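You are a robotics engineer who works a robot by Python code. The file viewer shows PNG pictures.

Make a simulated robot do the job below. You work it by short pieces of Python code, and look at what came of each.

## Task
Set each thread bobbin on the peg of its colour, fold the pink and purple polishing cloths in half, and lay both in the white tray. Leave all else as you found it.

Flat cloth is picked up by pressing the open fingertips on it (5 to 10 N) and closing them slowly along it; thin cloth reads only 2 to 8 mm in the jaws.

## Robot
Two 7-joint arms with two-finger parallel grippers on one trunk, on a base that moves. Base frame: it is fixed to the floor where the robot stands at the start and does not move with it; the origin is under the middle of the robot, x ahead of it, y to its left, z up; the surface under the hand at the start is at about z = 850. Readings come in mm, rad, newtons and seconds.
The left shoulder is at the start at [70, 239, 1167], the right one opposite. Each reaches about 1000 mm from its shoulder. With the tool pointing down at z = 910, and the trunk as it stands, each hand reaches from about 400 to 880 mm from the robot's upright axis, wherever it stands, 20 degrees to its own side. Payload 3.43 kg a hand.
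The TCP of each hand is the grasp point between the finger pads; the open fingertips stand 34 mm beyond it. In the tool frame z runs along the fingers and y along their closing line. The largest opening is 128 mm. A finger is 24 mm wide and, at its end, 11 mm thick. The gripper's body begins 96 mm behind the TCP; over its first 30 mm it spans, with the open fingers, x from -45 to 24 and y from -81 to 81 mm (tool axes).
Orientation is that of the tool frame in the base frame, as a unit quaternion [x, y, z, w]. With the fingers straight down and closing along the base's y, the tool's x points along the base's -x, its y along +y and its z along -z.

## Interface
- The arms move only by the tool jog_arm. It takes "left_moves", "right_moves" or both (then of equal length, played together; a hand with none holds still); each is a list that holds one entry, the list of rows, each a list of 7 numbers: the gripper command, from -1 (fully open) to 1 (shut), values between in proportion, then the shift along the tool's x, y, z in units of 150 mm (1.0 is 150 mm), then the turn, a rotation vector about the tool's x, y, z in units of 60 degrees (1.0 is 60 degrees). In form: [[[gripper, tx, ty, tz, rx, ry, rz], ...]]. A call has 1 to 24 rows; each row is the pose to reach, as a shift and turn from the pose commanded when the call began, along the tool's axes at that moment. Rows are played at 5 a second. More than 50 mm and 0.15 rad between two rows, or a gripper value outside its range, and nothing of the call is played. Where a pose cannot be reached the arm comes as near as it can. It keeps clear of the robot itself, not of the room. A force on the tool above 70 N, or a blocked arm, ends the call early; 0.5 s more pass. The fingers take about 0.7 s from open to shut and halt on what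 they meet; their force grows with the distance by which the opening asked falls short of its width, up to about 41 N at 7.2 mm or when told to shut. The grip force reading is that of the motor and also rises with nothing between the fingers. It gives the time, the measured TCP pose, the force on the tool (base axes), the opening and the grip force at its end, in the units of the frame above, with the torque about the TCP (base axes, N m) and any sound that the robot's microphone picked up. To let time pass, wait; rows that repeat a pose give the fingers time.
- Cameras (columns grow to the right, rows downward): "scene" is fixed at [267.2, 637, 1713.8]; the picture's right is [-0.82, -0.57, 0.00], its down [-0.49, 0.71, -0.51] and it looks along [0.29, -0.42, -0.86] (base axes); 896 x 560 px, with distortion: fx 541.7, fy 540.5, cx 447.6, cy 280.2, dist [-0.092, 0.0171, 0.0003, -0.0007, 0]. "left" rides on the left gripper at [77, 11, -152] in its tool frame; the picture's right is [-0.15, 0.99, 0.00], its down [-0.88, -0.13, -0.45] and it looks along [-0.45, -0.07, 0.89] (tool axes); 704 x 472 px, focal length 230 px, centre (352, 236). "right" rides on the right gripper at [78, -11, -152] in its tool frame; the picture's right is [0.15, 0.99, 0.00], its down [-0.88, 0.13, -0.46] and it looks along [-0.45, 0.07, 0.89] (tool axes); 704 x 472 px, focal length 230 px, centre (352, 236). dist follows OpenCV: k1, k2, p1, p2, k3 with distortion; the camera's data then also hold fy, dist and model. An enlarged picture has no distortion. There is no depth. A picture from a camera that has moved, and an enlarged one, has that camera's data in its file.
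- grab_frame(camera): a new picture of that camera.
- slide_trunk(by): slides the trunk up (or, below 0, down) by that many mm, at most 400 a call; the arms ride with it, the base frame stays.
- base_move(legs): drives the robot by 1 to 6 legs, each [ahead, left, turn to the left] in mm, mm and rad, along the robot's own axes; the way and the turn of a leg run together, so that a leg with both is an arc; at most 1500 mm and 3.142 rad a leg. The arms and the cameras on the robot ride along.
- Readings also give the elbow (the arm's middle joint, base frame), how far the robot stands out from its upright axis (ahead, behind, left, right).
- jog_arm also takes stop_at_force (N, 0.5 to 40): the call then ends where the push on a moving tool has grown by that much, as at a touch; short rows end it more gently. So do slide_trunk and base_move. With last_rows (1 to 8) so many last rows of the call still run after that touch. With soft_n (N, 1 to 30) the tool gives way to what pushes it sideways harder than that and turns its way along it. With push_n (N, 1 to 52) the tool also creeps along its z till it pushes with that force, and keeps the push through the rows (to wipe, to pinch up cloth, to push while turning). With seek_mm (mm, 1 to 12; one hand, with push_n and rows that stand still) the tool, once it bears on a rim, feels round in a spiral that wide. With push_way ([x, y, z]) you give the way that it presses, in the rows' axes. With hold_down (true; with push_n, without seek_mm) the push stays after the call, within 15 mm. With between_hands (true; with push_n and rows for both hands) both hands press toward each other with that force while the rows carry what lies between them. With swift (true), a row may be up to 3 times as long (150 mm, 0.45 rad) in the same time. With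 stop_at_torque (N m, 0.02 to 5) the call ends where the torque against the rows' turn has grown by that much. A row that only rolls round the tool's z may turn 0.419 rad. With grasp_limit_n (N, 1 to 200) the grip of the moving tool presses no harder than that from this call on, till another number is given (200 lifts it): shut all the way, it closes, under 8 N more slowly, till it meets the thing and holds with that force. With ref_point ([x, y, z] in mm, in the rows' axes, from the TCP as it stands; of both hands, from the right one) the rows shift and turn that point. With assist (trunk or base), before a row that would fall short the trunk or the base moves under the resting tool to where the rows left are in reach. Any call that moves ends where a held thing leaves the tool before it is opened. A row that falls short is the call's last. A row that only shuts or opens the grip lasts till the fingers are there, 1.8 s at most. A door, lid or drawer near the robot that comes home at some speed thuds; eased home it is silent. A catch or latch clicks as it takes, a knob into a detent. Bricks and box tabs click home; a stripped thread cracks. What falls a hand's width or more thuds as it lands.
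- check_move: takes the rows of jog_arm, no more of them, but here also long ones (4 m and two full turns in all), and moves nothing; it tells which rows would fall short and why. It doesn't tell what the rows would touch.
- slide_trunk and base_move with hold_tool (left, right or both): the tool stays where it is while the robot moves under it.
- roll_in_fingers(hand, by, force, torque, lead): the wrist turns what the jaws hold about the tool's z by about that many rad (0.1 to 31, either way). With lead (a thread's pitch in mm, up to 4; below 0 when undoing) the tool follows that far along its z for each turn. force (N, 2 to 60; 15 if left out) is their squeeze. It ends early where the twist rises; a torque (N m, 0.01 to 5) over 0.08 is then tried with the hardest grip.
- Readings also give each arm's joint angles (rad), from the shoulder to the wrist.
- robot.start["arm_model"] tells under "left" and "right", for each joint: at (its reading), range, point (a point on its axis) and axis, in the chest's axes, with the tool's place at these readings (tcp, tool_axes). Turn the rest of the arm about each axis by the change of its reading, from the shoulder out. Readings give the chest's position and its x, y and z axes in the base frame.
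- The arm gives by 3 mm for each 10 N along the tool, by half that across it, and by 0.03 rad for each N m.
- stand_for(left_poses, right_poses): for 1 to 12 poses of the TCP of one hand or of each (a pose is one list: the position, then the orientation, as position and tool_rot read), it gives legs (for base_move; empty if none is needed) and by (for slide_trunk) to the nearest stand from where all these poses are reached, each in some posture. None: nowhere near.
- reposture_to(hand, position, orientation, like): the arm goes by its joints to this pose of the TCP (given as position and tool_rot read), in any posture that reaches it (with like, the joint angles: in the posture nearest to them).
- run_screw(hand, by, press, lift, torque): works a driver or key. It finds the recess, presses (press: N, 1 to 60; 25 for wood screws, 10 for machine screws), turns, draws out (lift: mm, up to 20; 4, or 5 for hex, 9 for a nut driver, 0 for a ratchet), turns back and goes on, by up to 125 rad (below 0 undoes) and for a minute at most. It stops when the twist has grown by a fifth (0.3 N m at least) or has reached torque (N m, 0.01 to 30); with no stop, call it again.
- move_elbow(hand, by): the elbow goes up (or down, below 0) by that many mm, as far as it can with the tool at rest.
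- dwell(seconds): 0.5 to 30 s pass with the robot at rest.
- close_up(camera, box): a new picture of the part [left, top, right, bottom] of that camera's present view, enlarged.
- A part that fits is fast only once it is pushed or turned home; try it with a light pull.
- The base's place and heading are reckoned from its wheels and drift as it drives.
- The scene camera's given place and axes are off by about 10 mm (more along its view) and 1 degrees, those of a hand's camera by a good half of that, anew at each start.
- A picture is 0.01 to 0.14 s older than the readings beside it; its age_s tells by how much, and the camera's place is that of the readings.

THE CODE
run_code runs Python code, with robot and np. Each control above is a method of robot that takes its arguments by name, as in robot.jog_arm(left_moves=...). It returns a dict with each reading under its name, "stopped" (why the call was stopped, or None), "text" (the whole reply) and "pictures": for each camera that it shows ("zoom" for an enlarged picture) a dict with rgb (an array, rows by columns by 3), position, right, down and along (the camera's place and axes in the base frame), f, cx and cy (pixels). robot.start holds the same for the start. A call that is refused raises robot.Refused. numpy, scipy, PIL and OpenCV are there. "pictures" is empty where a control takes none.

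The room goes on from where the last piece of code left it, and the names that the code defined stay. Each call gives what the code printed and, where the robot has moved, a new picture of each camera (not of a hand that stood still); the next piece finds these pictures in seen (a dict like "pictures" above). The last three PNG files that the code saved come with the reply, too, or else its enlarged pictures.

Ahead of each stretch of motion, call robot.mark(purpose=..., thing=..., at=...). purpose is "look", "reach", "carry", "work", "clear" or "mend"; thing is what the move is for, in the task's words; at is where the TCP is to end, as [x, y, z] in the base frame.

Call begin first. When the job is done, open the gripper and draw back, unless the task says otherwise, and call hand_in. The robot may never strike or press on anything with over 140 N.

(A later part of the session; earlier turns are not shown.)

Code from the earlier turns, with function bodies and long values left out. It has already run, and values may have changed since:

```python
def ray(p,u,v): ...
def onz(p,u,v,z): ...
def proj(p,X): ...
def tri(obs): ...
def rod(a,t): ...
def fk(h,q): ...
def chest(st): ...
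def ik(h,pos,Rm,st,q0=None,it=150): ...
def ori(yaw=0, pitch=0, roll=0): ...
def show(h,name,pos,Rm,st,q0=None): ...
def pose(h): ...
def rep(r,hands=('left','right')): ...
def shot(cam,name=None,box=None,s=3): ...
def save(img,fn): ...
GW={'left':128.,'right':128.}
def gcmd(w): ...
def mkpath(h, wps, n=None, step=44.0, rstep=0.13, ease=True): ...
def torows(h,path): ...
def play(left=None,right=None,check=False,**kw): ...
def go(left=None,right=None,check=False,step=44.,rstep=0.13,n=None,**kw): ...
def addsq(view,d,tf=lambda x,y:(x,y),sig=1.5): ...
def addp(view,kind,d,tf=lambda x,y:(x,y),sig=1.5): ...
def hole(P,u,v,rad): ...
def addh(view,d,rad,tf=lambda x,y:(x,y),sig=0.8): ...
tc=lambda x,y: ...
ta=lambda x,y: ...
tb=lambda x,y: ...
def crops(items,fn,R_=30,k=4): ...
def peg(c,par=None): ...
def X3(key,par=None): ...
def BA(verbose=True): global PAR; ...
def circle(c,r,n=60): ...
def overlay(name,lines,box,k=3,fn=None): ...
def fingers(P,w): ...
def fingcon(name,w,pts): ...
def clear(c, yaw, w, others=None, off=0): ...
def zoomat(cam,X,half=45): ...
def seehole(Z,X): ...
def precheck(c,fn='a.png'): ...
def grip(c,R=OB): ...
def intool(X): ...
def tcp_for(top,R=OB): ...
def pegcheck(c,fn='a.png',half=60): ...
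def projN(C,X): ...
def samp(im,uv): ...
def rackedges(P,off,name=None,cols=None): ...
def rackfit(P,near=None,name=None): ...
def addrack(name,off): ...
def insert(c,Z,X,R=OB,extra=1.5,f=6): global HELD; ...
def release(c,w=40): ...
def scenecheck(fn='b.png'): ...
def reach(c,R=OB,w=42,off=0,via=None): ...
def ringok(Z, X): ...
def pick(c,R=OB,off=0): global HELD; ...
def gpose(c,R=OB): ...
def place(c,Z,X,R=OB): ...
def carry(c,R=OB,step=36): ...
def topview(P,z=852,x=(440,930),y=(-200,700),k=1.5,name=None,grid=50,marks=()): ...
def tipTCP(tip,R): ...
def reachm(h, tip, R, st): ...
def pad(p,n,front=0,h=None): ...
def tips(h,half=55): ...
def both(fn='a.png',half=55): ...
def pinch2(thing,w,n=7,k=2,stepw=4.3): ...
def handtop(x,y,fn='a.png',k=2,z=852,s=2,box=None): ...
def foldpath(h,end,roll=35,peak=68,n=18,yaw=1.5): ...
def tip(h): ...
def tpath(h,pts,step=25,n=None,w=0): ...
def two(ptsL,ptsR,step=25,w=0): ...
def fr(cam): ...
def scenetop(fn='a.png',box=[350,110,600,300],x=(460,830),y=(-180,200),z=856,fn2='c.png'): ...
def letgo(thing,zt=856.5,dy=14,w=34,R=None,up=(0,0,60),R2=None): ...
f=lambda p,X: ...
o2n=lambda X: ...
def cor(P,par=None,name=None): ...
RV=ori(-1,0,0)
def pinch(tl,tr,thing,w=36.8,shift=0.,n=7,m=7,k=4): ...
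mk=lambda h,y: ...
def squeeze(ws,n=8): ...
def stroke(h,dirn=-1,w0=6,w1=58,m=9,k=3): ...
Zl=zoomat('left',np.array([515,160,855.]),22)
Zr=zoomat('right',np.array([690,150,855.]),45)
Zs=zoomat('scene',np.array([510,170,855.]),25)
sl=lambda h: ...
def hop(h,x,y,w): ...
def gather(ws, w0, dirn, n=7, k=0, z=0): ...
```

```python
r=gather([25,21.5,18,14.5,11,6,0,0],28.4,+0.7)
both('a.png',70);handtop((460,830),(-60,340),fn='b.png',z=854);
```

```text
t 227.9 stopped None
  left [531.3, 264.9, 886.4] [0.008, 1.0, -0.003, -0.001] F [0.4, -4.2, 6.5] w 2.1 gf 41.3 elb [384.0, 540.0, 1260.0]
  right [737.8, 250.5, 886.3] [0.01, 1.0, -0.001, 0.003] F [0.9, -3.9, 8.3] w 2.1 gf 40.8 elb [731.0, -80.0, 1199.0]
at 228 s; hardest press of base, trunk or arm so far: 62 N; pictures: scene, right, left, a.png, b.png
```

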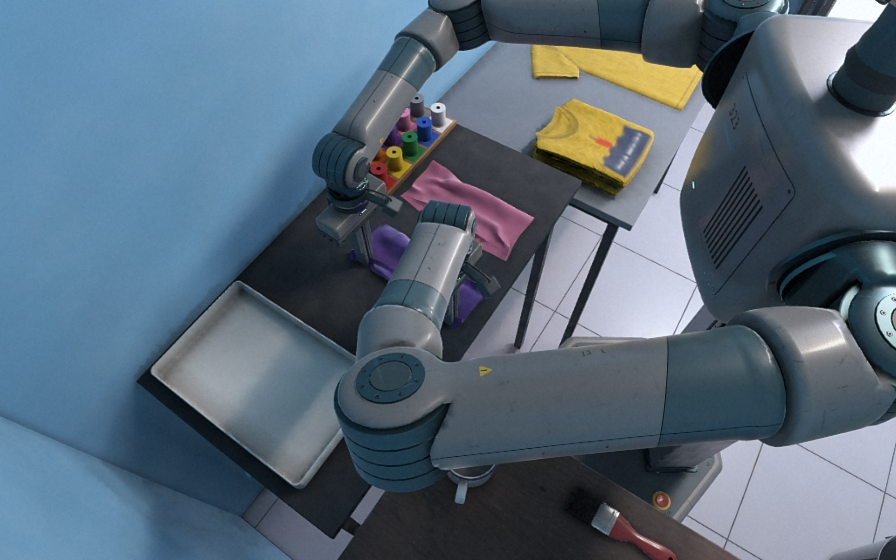

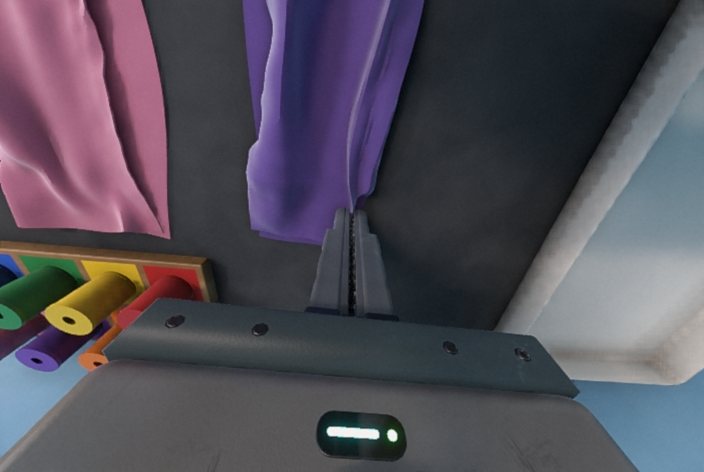

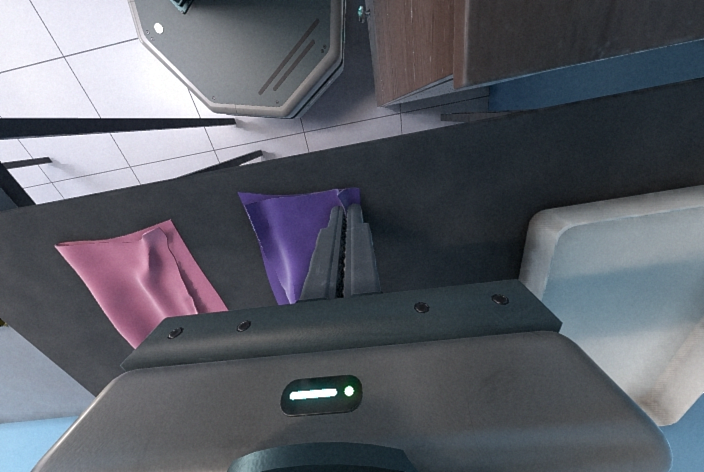

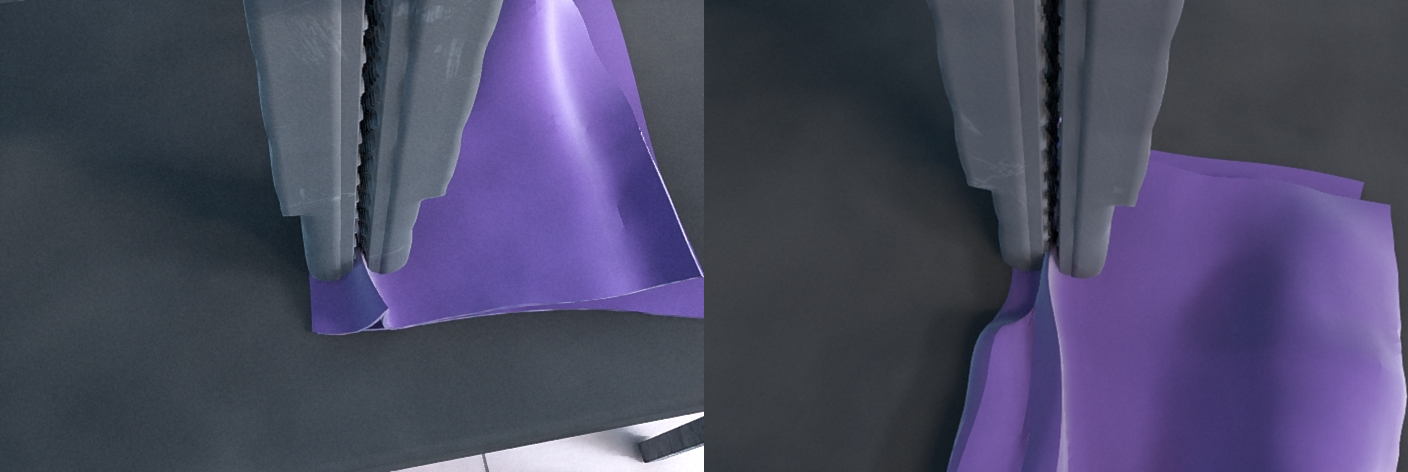

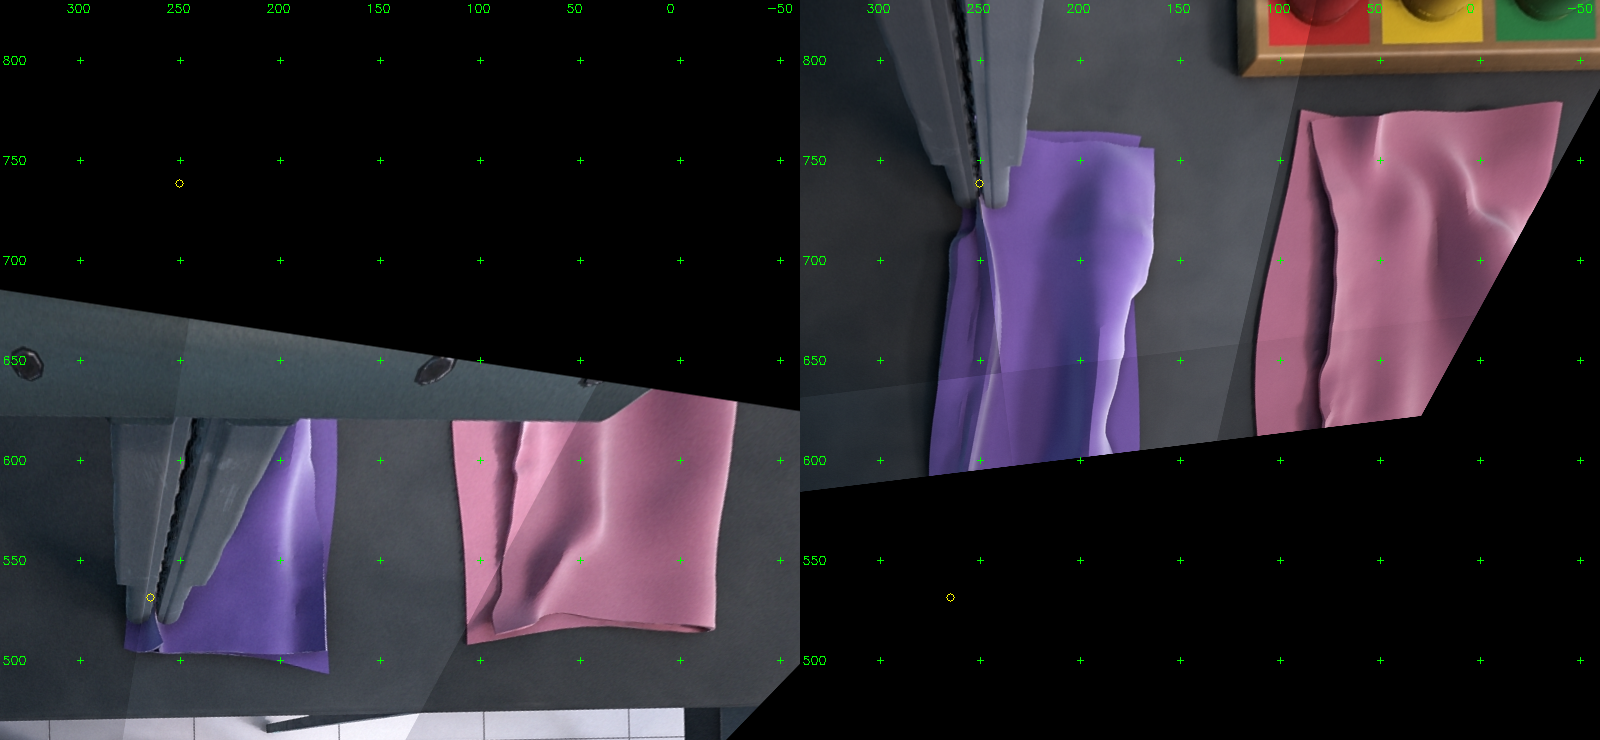

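```python
prof=[(533,268,890,0,0),(545,300,965,3,10),(570,400,1012,8,25),(592,540,1014,12,38),(598,622,1003,12,42)]
dys=(-13,-8,0,4,5)
PL,PR=two([([x,y,z],ori(0,pi,ro)) for x,y,z,pi,ro in prof],[([x+207,y+d,z],ori(0,pi,ro)) for (x,y,z,pi,ro),d in zip(prof,dys)],step=26)
c=play(left=PL,right=PR,check=True);print(len(PL))
if 'every row' in c['text']:
    robot.mark(purpose='carry',thing='purple cloth',at=[591,478,893])
    r=play(left=PL,right=PR);print(tip('left'),tip('right'))
    A=shot('left',box=[150,0,600,330],s=2);B=shot('right',box=[150,0,600,330],s=2);save(np.hstack([A['rgb'][::-1,::-1],B['rgb'][::-1,::-1]]),'a.png')
    save(shot('scene',box=[130,230,420,510],s=3)['rgb'],'b.png')
```

```text
every row is in reach
19
t 232.2 stopped None
  left [589.0, 602.6, 1027.1] [0.037, 0.928, 0.358, 0.099] F [1.5, -2.3, 1.1] w 2.1 gf 40.1 elb [294.0, 614.0, 1366.0]
  right [796.9, 608.1, 1026.7] [0.039, 0.928, 0.357, 0.096] F [-2.5, -1.2, 0.5] w 2.1 gf 40.7 elb [647.1, 125.0, 1217.0]
[ 596.1  624.9 1002.5] [ 803.9  630.4 1002. ]
at 241 s; hardest press of base, trunk or arm so far: 62 N; pictures: scene, right, left, a.png, b.png
```

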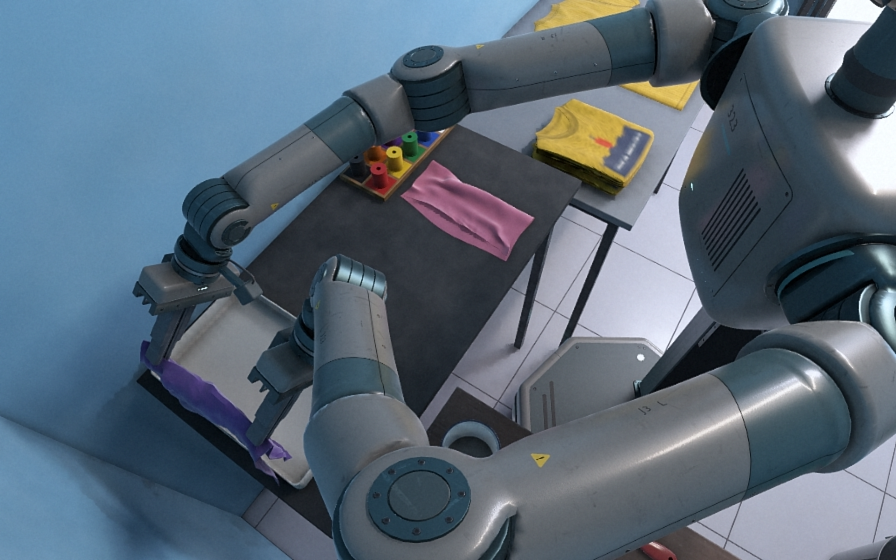

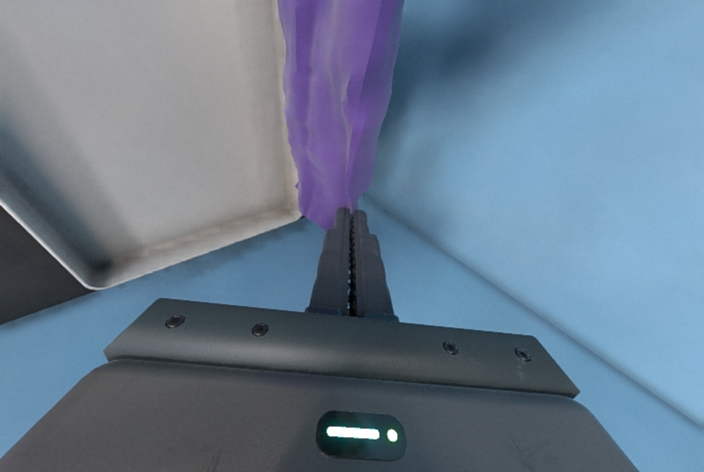

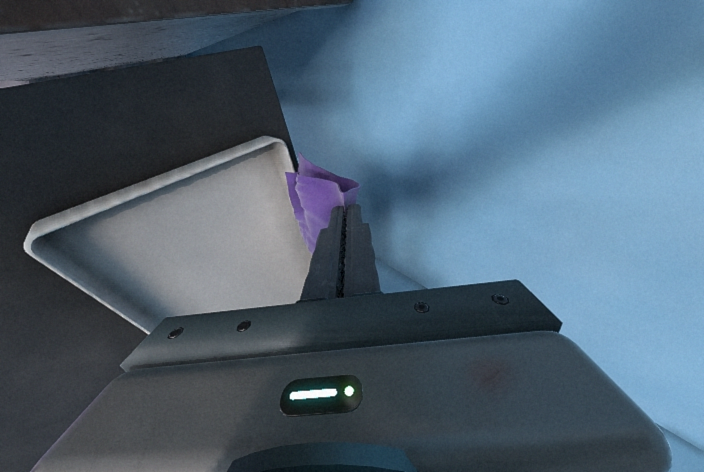

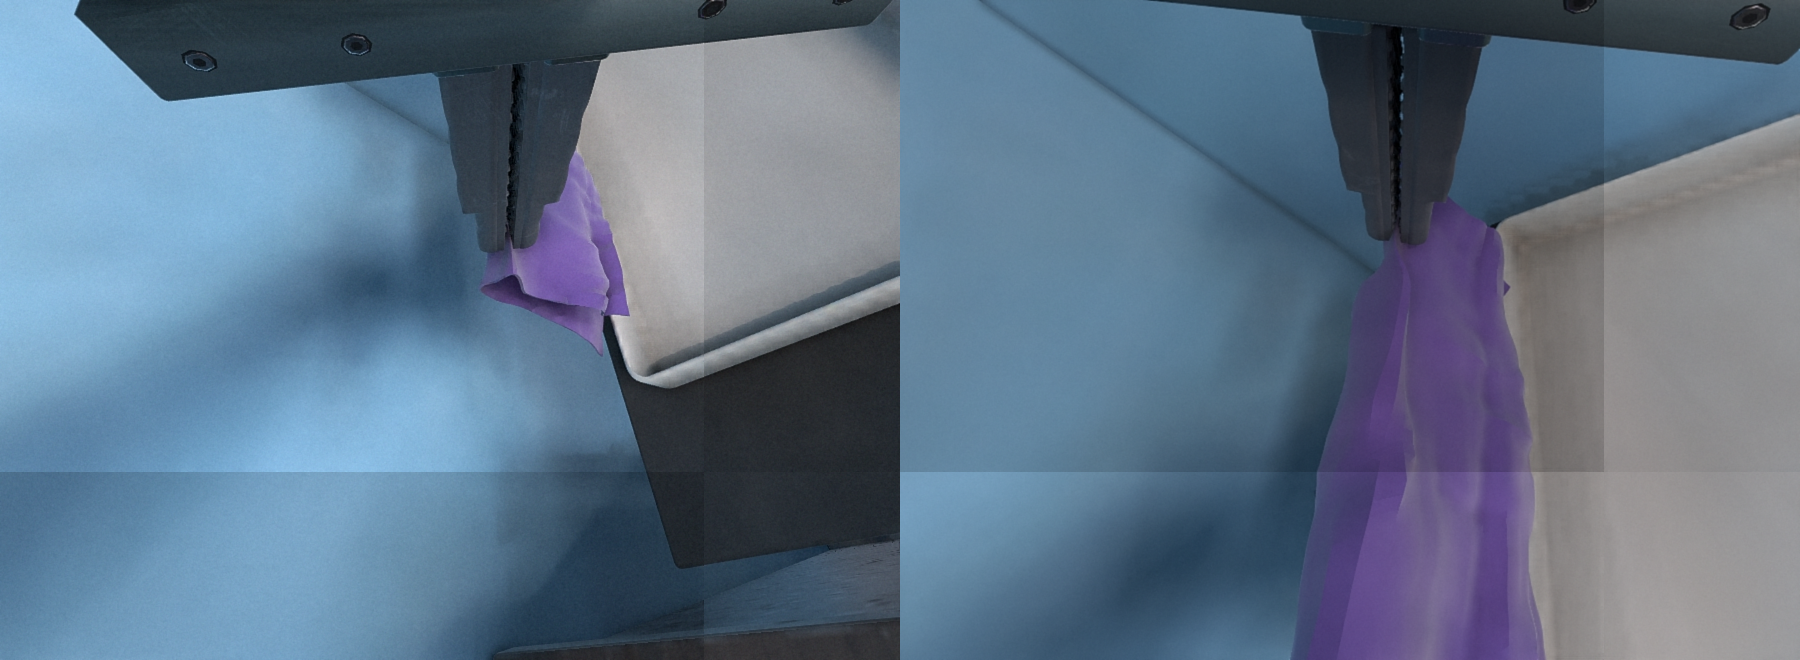

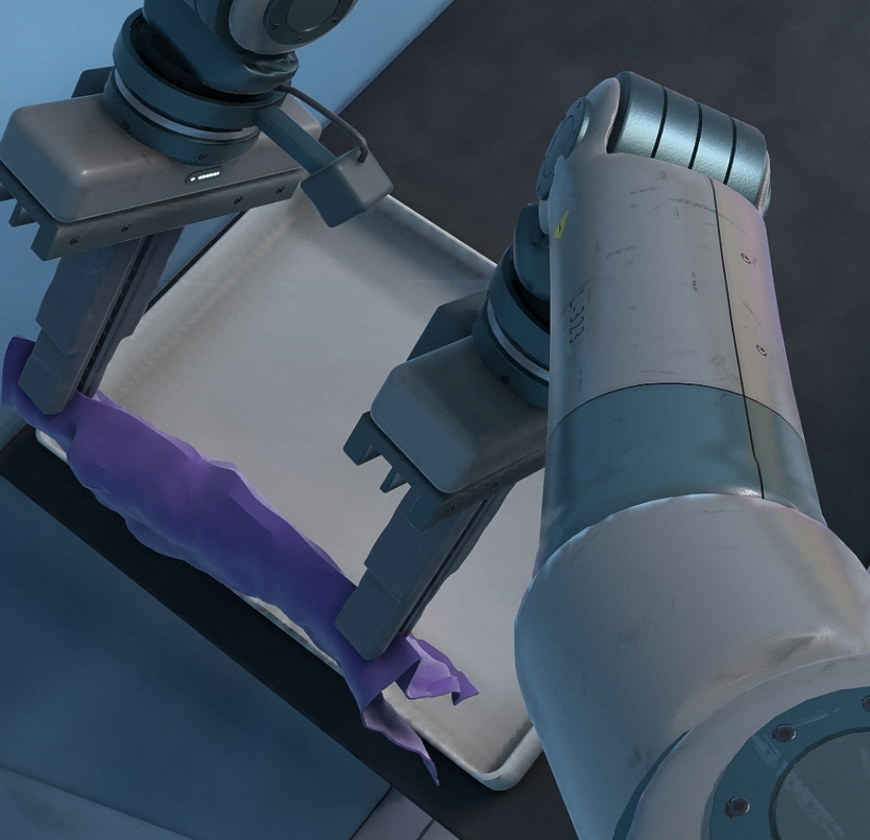

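```python
Sb=shot('scene',box=[130,230,420,510],s=3);CA,CSb=cor(A),cor(Sb);un=lambda u,v:(899-u,659-v)
print('long',tri([(CA,*un(601,355)),(CSb,437,785)]),'short',tri([(CA,*un(629,316)),(CSb,478,695)]),'short top',tri([(CA,*un(605,310)),(CSb,455,703)]))
print('rim near-left',tri([(CA,*un(632,378)),(CSb,497,780)]), onz(cor(B),*un(1497-900,228),882))
```

```text
long (array([567.7, 657.9, 885.9]), [0.4, 0.4]) short (array([566.5, 615.7, 924. ]), [0.4, 0.4]) short top (array([571.5, 624.6, 929.8]), [1.0, 1.0])
rim near-left (array([545.7, 639.7, 891.3]), [2.7, 2.7]) [879.9 650.7 882. ]
at 241 s; hardest press of base, trunk or arm so far: 62 N; pictures: 625_zoom.png, 626_zoom.png, 627_zoom.png
```

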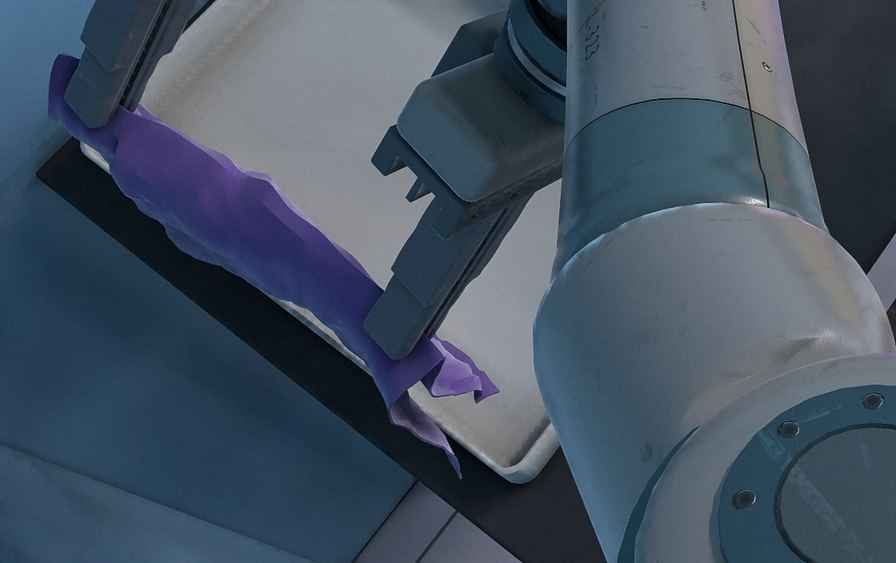

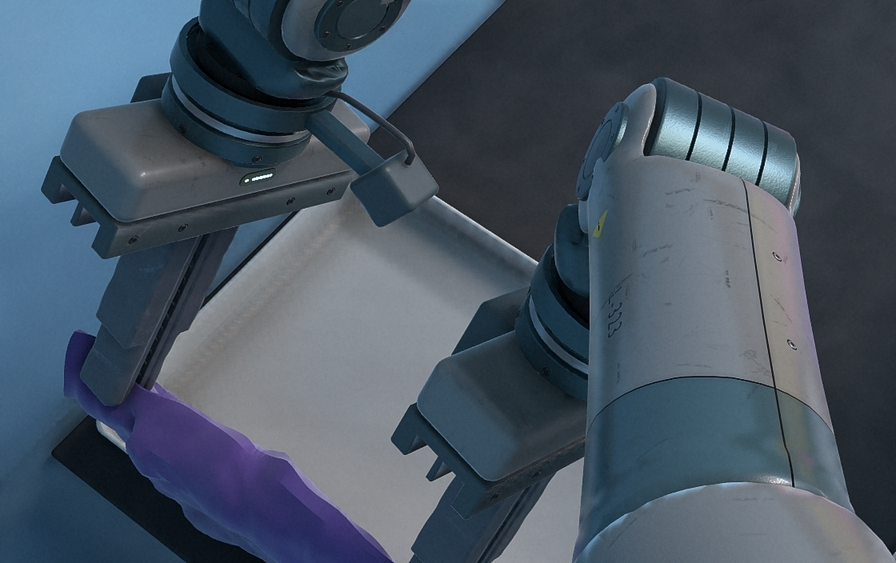

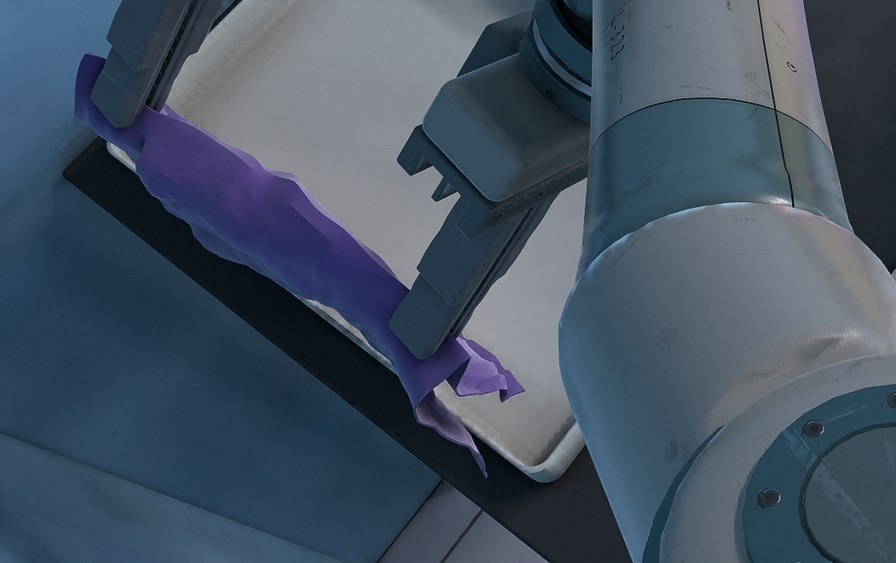

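```python
st=(127.6,27,32.8,1287.5)
for pi in(12,18,24):print(pi,[(ro,reachm('right',(802,574,858),ori(0,pi,ro),st)[0]) for ro in(15,20,25,30,35)])
prof=[(598,520,1012,14,33),(598,412,1006,16,26)]
PL,PR=two([([x,y,z],ori(0,pi,ro)) for x,y,z,pi,ro in prof],[([x+207,y+5,z],ori(0,pi,ro)) for (x,y,z,pi,ro) in prof],step=19)
c=play(left=PL,right=PR,check=True);print(len(PL))
if 'every row' in c['text']:
    robot.mark(purpose='carry',thing='purple cloth',at=[588,555,888])
    r=play(left=PL,right=PR);print(tip('left'),tip('right'))
    A=shot('left',box=[234,60,470,300],s=3);B=shot('right',box=[234,60,470,300],s=3);save(np.hstack([A['rgb'],B['rgb']]),'a.png')
    Sb=shot('scene',box=[190,230,440,450],s=3);save(Sb['rgb'],'b.png')
```

```text
12 [(15, -26), (20, -9), (25, 5), (30, 19), (35, 30)]
18 [(15, -14), (20, 2), (25, 16), (30, 29), (35, 40)]
24 [(15, -6), (20, 10), (25, 24), (30, 37), (35, 47)]
every row is in reach
13
t 244.4 stopped None
  left [589.8, 397.0, 1034.5] [0.031, 0.965, 0.226, 0.133] F [1.0, -1.1, 0.6] w 2.1 gf 40.9 elb [356.0, 564.0, 1361.0]
  right [796.4, 400.3, 1034.3] [0.029, 0.964, 0.228, 0.135] F [-1.9, 0.8, -0.3] w 2.1 gf 41.1 elb [732.0, -42.0, 1249.0]
[ 599.   411.5 1005.2] [ 805.7  415.  1005.1]
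at 246 s; hardest press of base, trunk or arm so far: 62 N; pictures: scene, right, left, a.png, b.png
```

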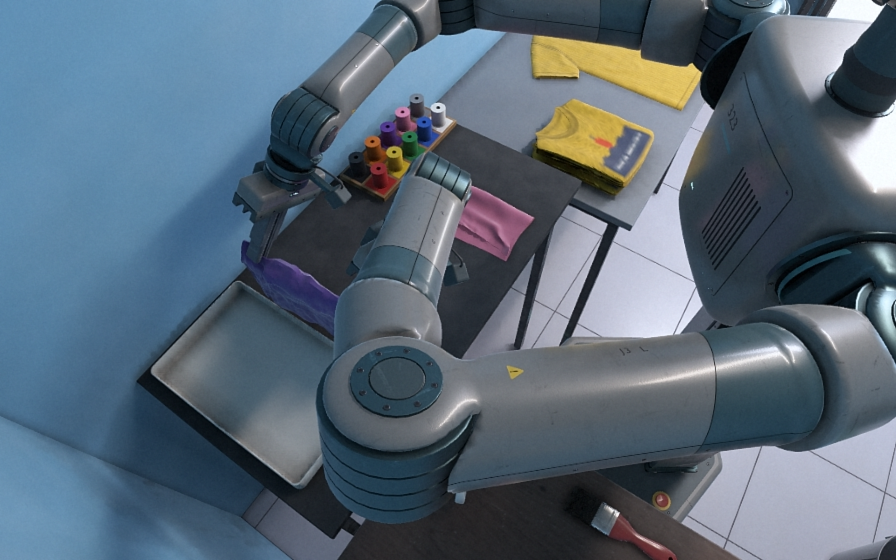

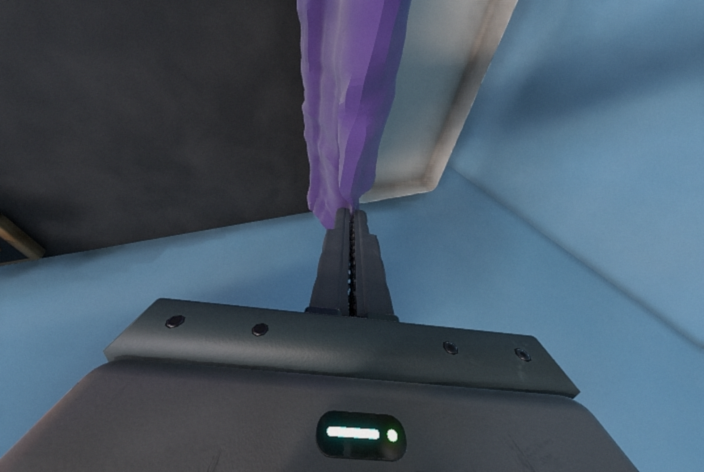

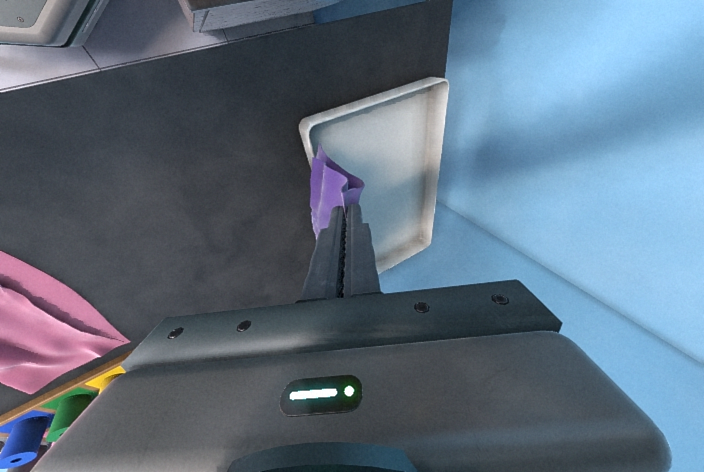

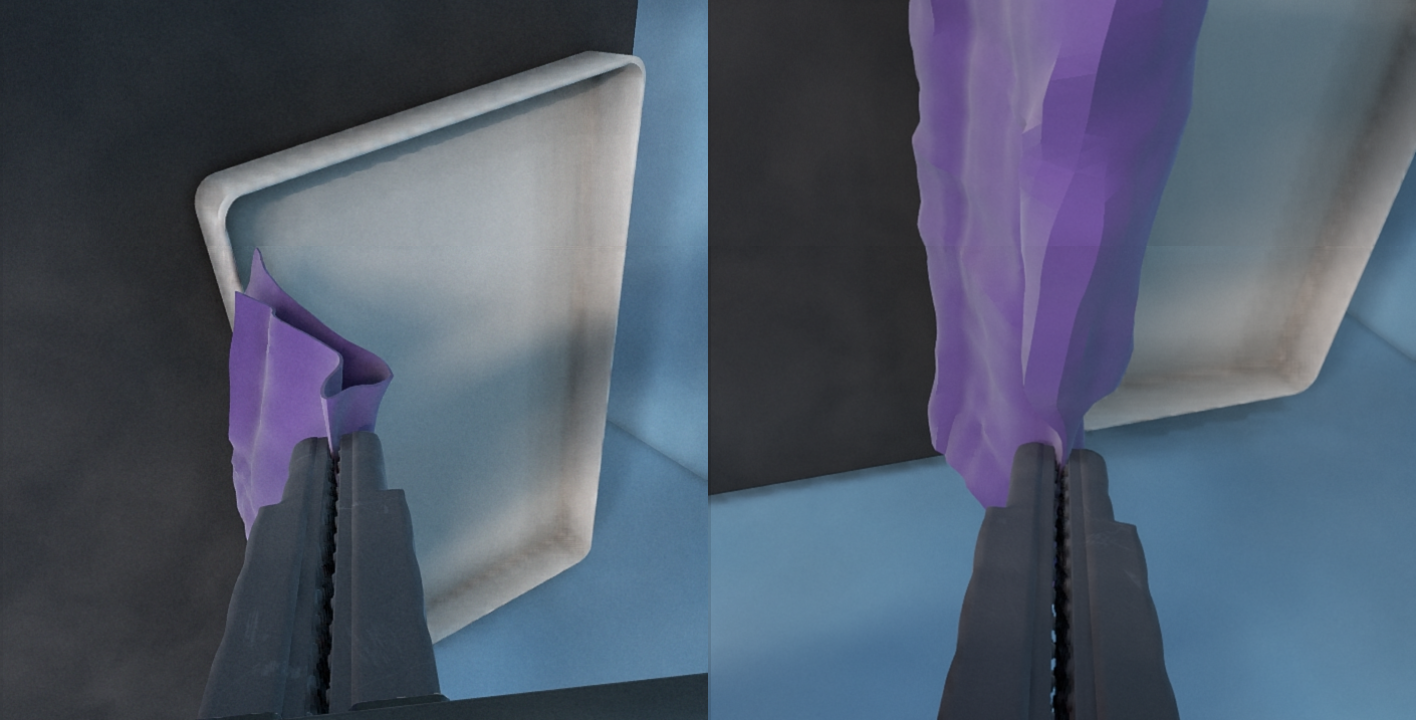

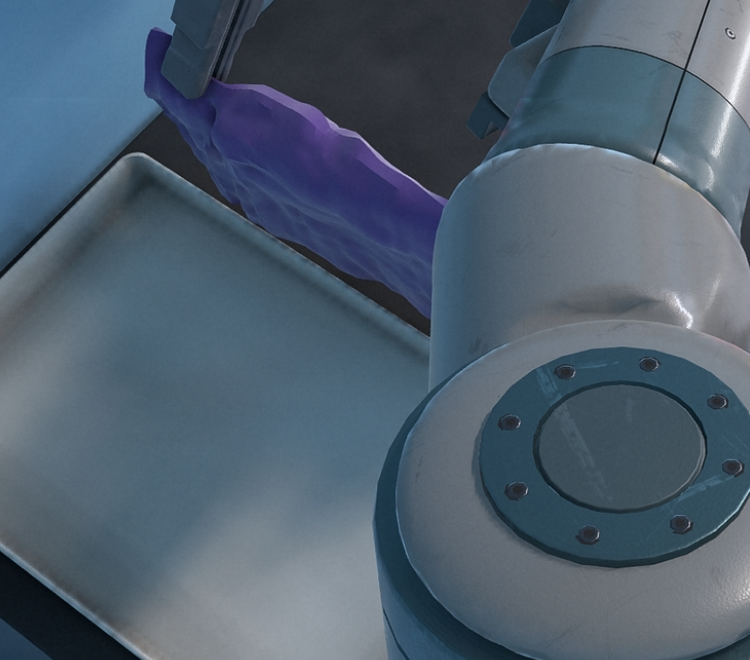

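```python
print(onz(cor(A),259,248,888),onz(cor(A),236,292,925))
prof=[(599,438,995),(599,452,968),(600,492,934),(600,535,897),(600,570,871)]
RL=ori(0,18,27)
PL,PR=two([([x,y,z],RL) for x,y,z in prof],[([x+206,y+3,z],RL) for (x,y,z) in prof],step=14)
c=play(left=PL,right=PR,check=True);print(len(PL))
def traypics():
    handtop((520,900),(400,680),fn='b.png',z=856,k=2.2);both('a.png',85)
    save(shot('scene',box=[130,250,420,510],s=3)['rgb'],'c.png')
if 'every row' in c['text']:
    r=play(left=PL,right=PR);print(tip('left'),tip('right'));traypics()
```

```text
[572.5 438.7 888. ] [570.5 414.8 925. ]
every row is in reach
17
t 249.7 stopped None
  left [589.8, 556.1, 899.5] [0.035, 0.96, 0.23, 0.155] F [1.5, -1.4, 1.1] w 2.1 gf 41.5 elb [284.0, 628.0, 1278.0]
  right [795.9, 559.5, 898.7] [0.037, 0.961, 0.229, 0.153] F [-1.8, -0.4, 0.3] w 2.1 gf 41.0 elb [623.0, 139.0, 1176.0]
[600.5 570.7 870.7] [806.5 574.1 869.9]
at 250 s; hardest press of base, trunk or arm so far: 62 N; pictures: scene, right, left, b.png, a.png, c.png
```

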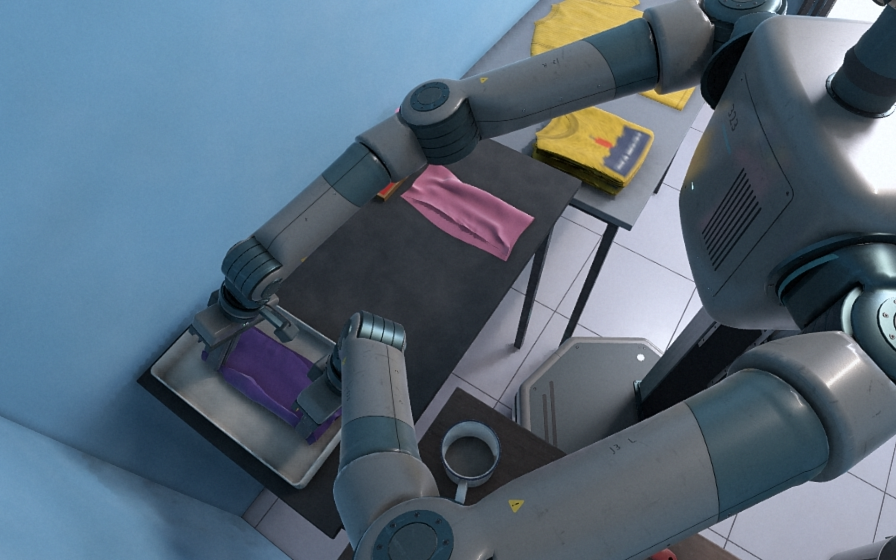

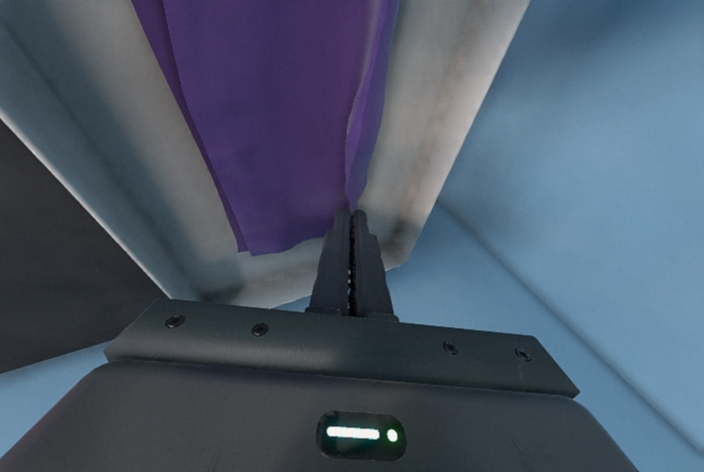

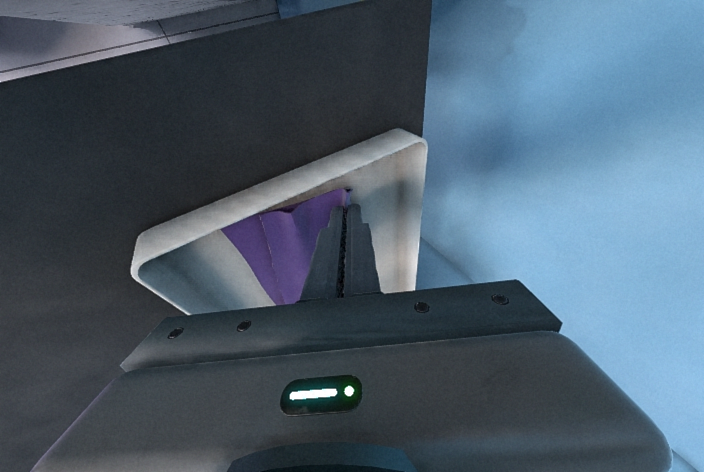

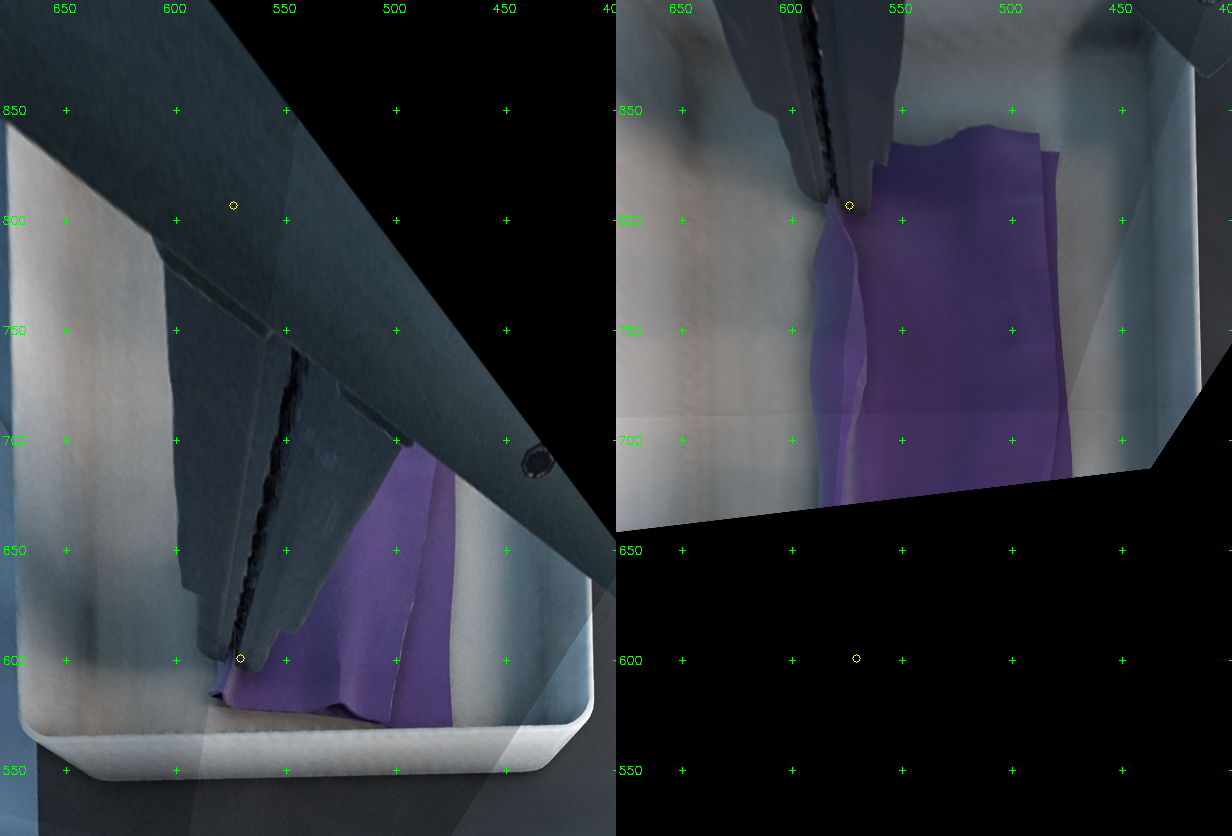

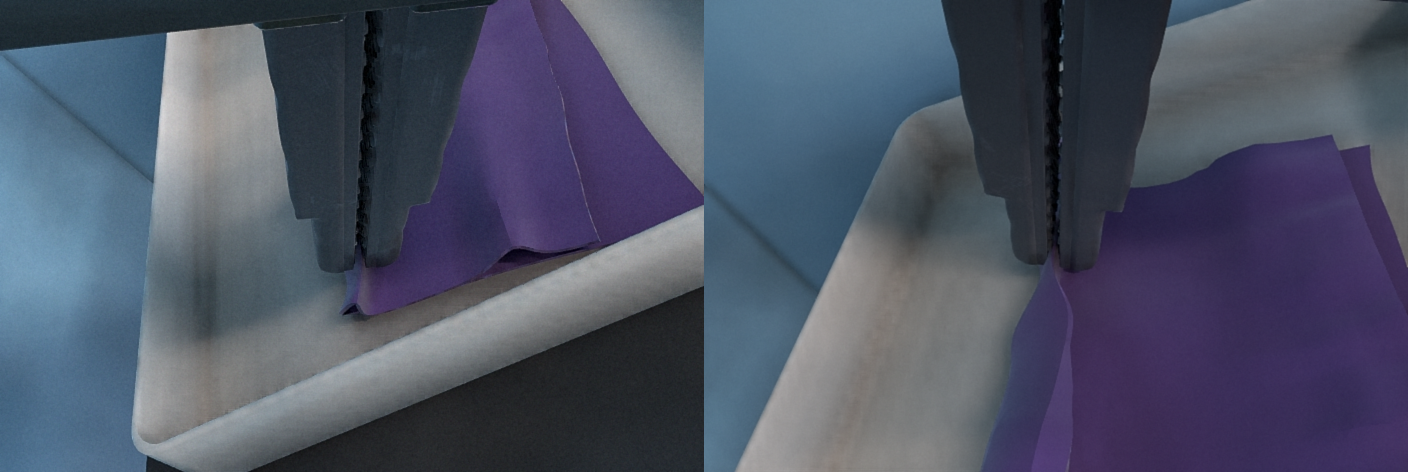

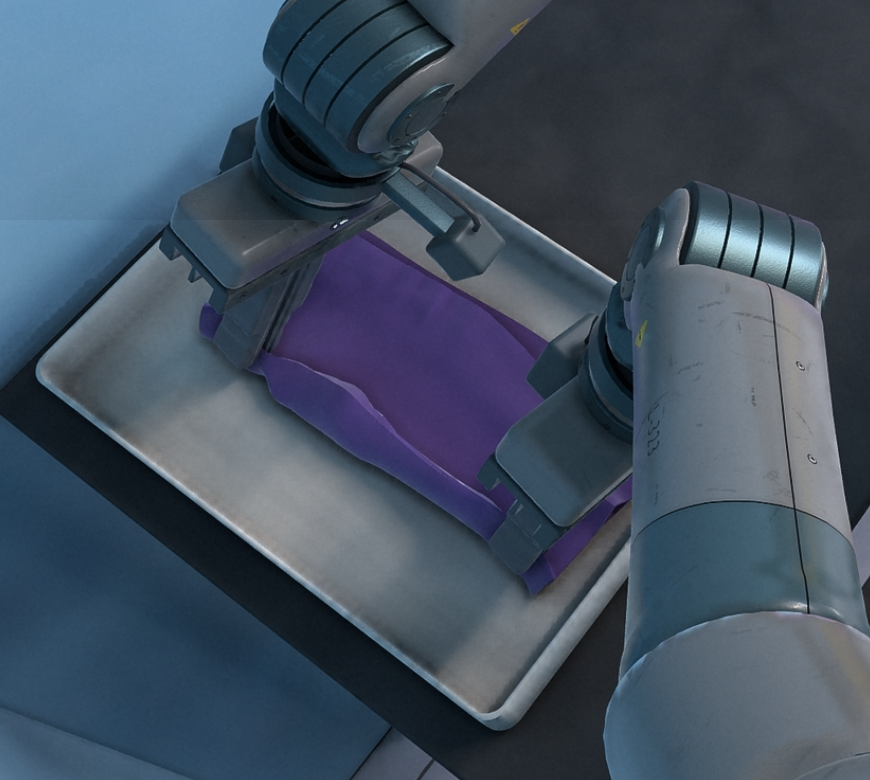

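```python
def low(R,w):  # from the tip centre to the lowest corner of the right finger's end
    c=[R@np.array([x,-w/2-y,0]) for x in(-12,12) for y in(0,10)];return min(c,key=lambda v:v[2])
def byfinger(h,steps):
    # steps: (dy,dz,roll,w) for the right finger's lowest corner, from where it is now
    R0_=pose(h)[1];c0=tip(h)+low(R0_,2);out=[]
    for dy,dz,ro,w in steps:
        R=ori(0,18,ro);out.append((tipTCP(c0+[0,dy,dz]-low(R,max(w,2)),R),R,w))
    print(h,'corner',c0);return out
def prog(b): return [(b/2,-1,28,0),(b,-2,29,0),(b,-2,32,12),(b+1,-2,35,24),(b+8,-2,37,24),(b+16,-2,38,24),(b+24,-3,39,24),(b+31,-5,39,24),(b+33,-6.5,39,24)]
PL=byfinger('left',prog(-11));PR=byfinger('right',prog(-3))
c=play(left=PL,right=PR,check=True)
if 'every row' in c['text']:
    robot.mark(purpose='work',thing='purple cloth',at=PL[-1][0].tolist())
    r=play(left=PL,right=PR,stop_at_force=10);traypics()
```

```text
left corner [589.1 562.6 862.4]
right corner [795.  565.9 861.6]
every row is in reach
t 252.4 stopped None
  left [589.7, 577.6, 899.0] [0.053, 0.931, 0.329, 0.146] F [0.1, -2.8, 3.9] w 24.3 gf 0.1 elb [299.0, 617.0, 1262.0]
  right [796.8, 590.1, 898.4] [0.052, 0.932, 0.328, 0.146] F [-0.7, -0.5, 4.4] w 24.0 gf 0.0 elb [619.0, 134.0, 1157.0]
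at 252 s; hardest press of base, trunk or arm so far: 62 N; pictures: scene, right, left, b.png, a.png, c.png
```

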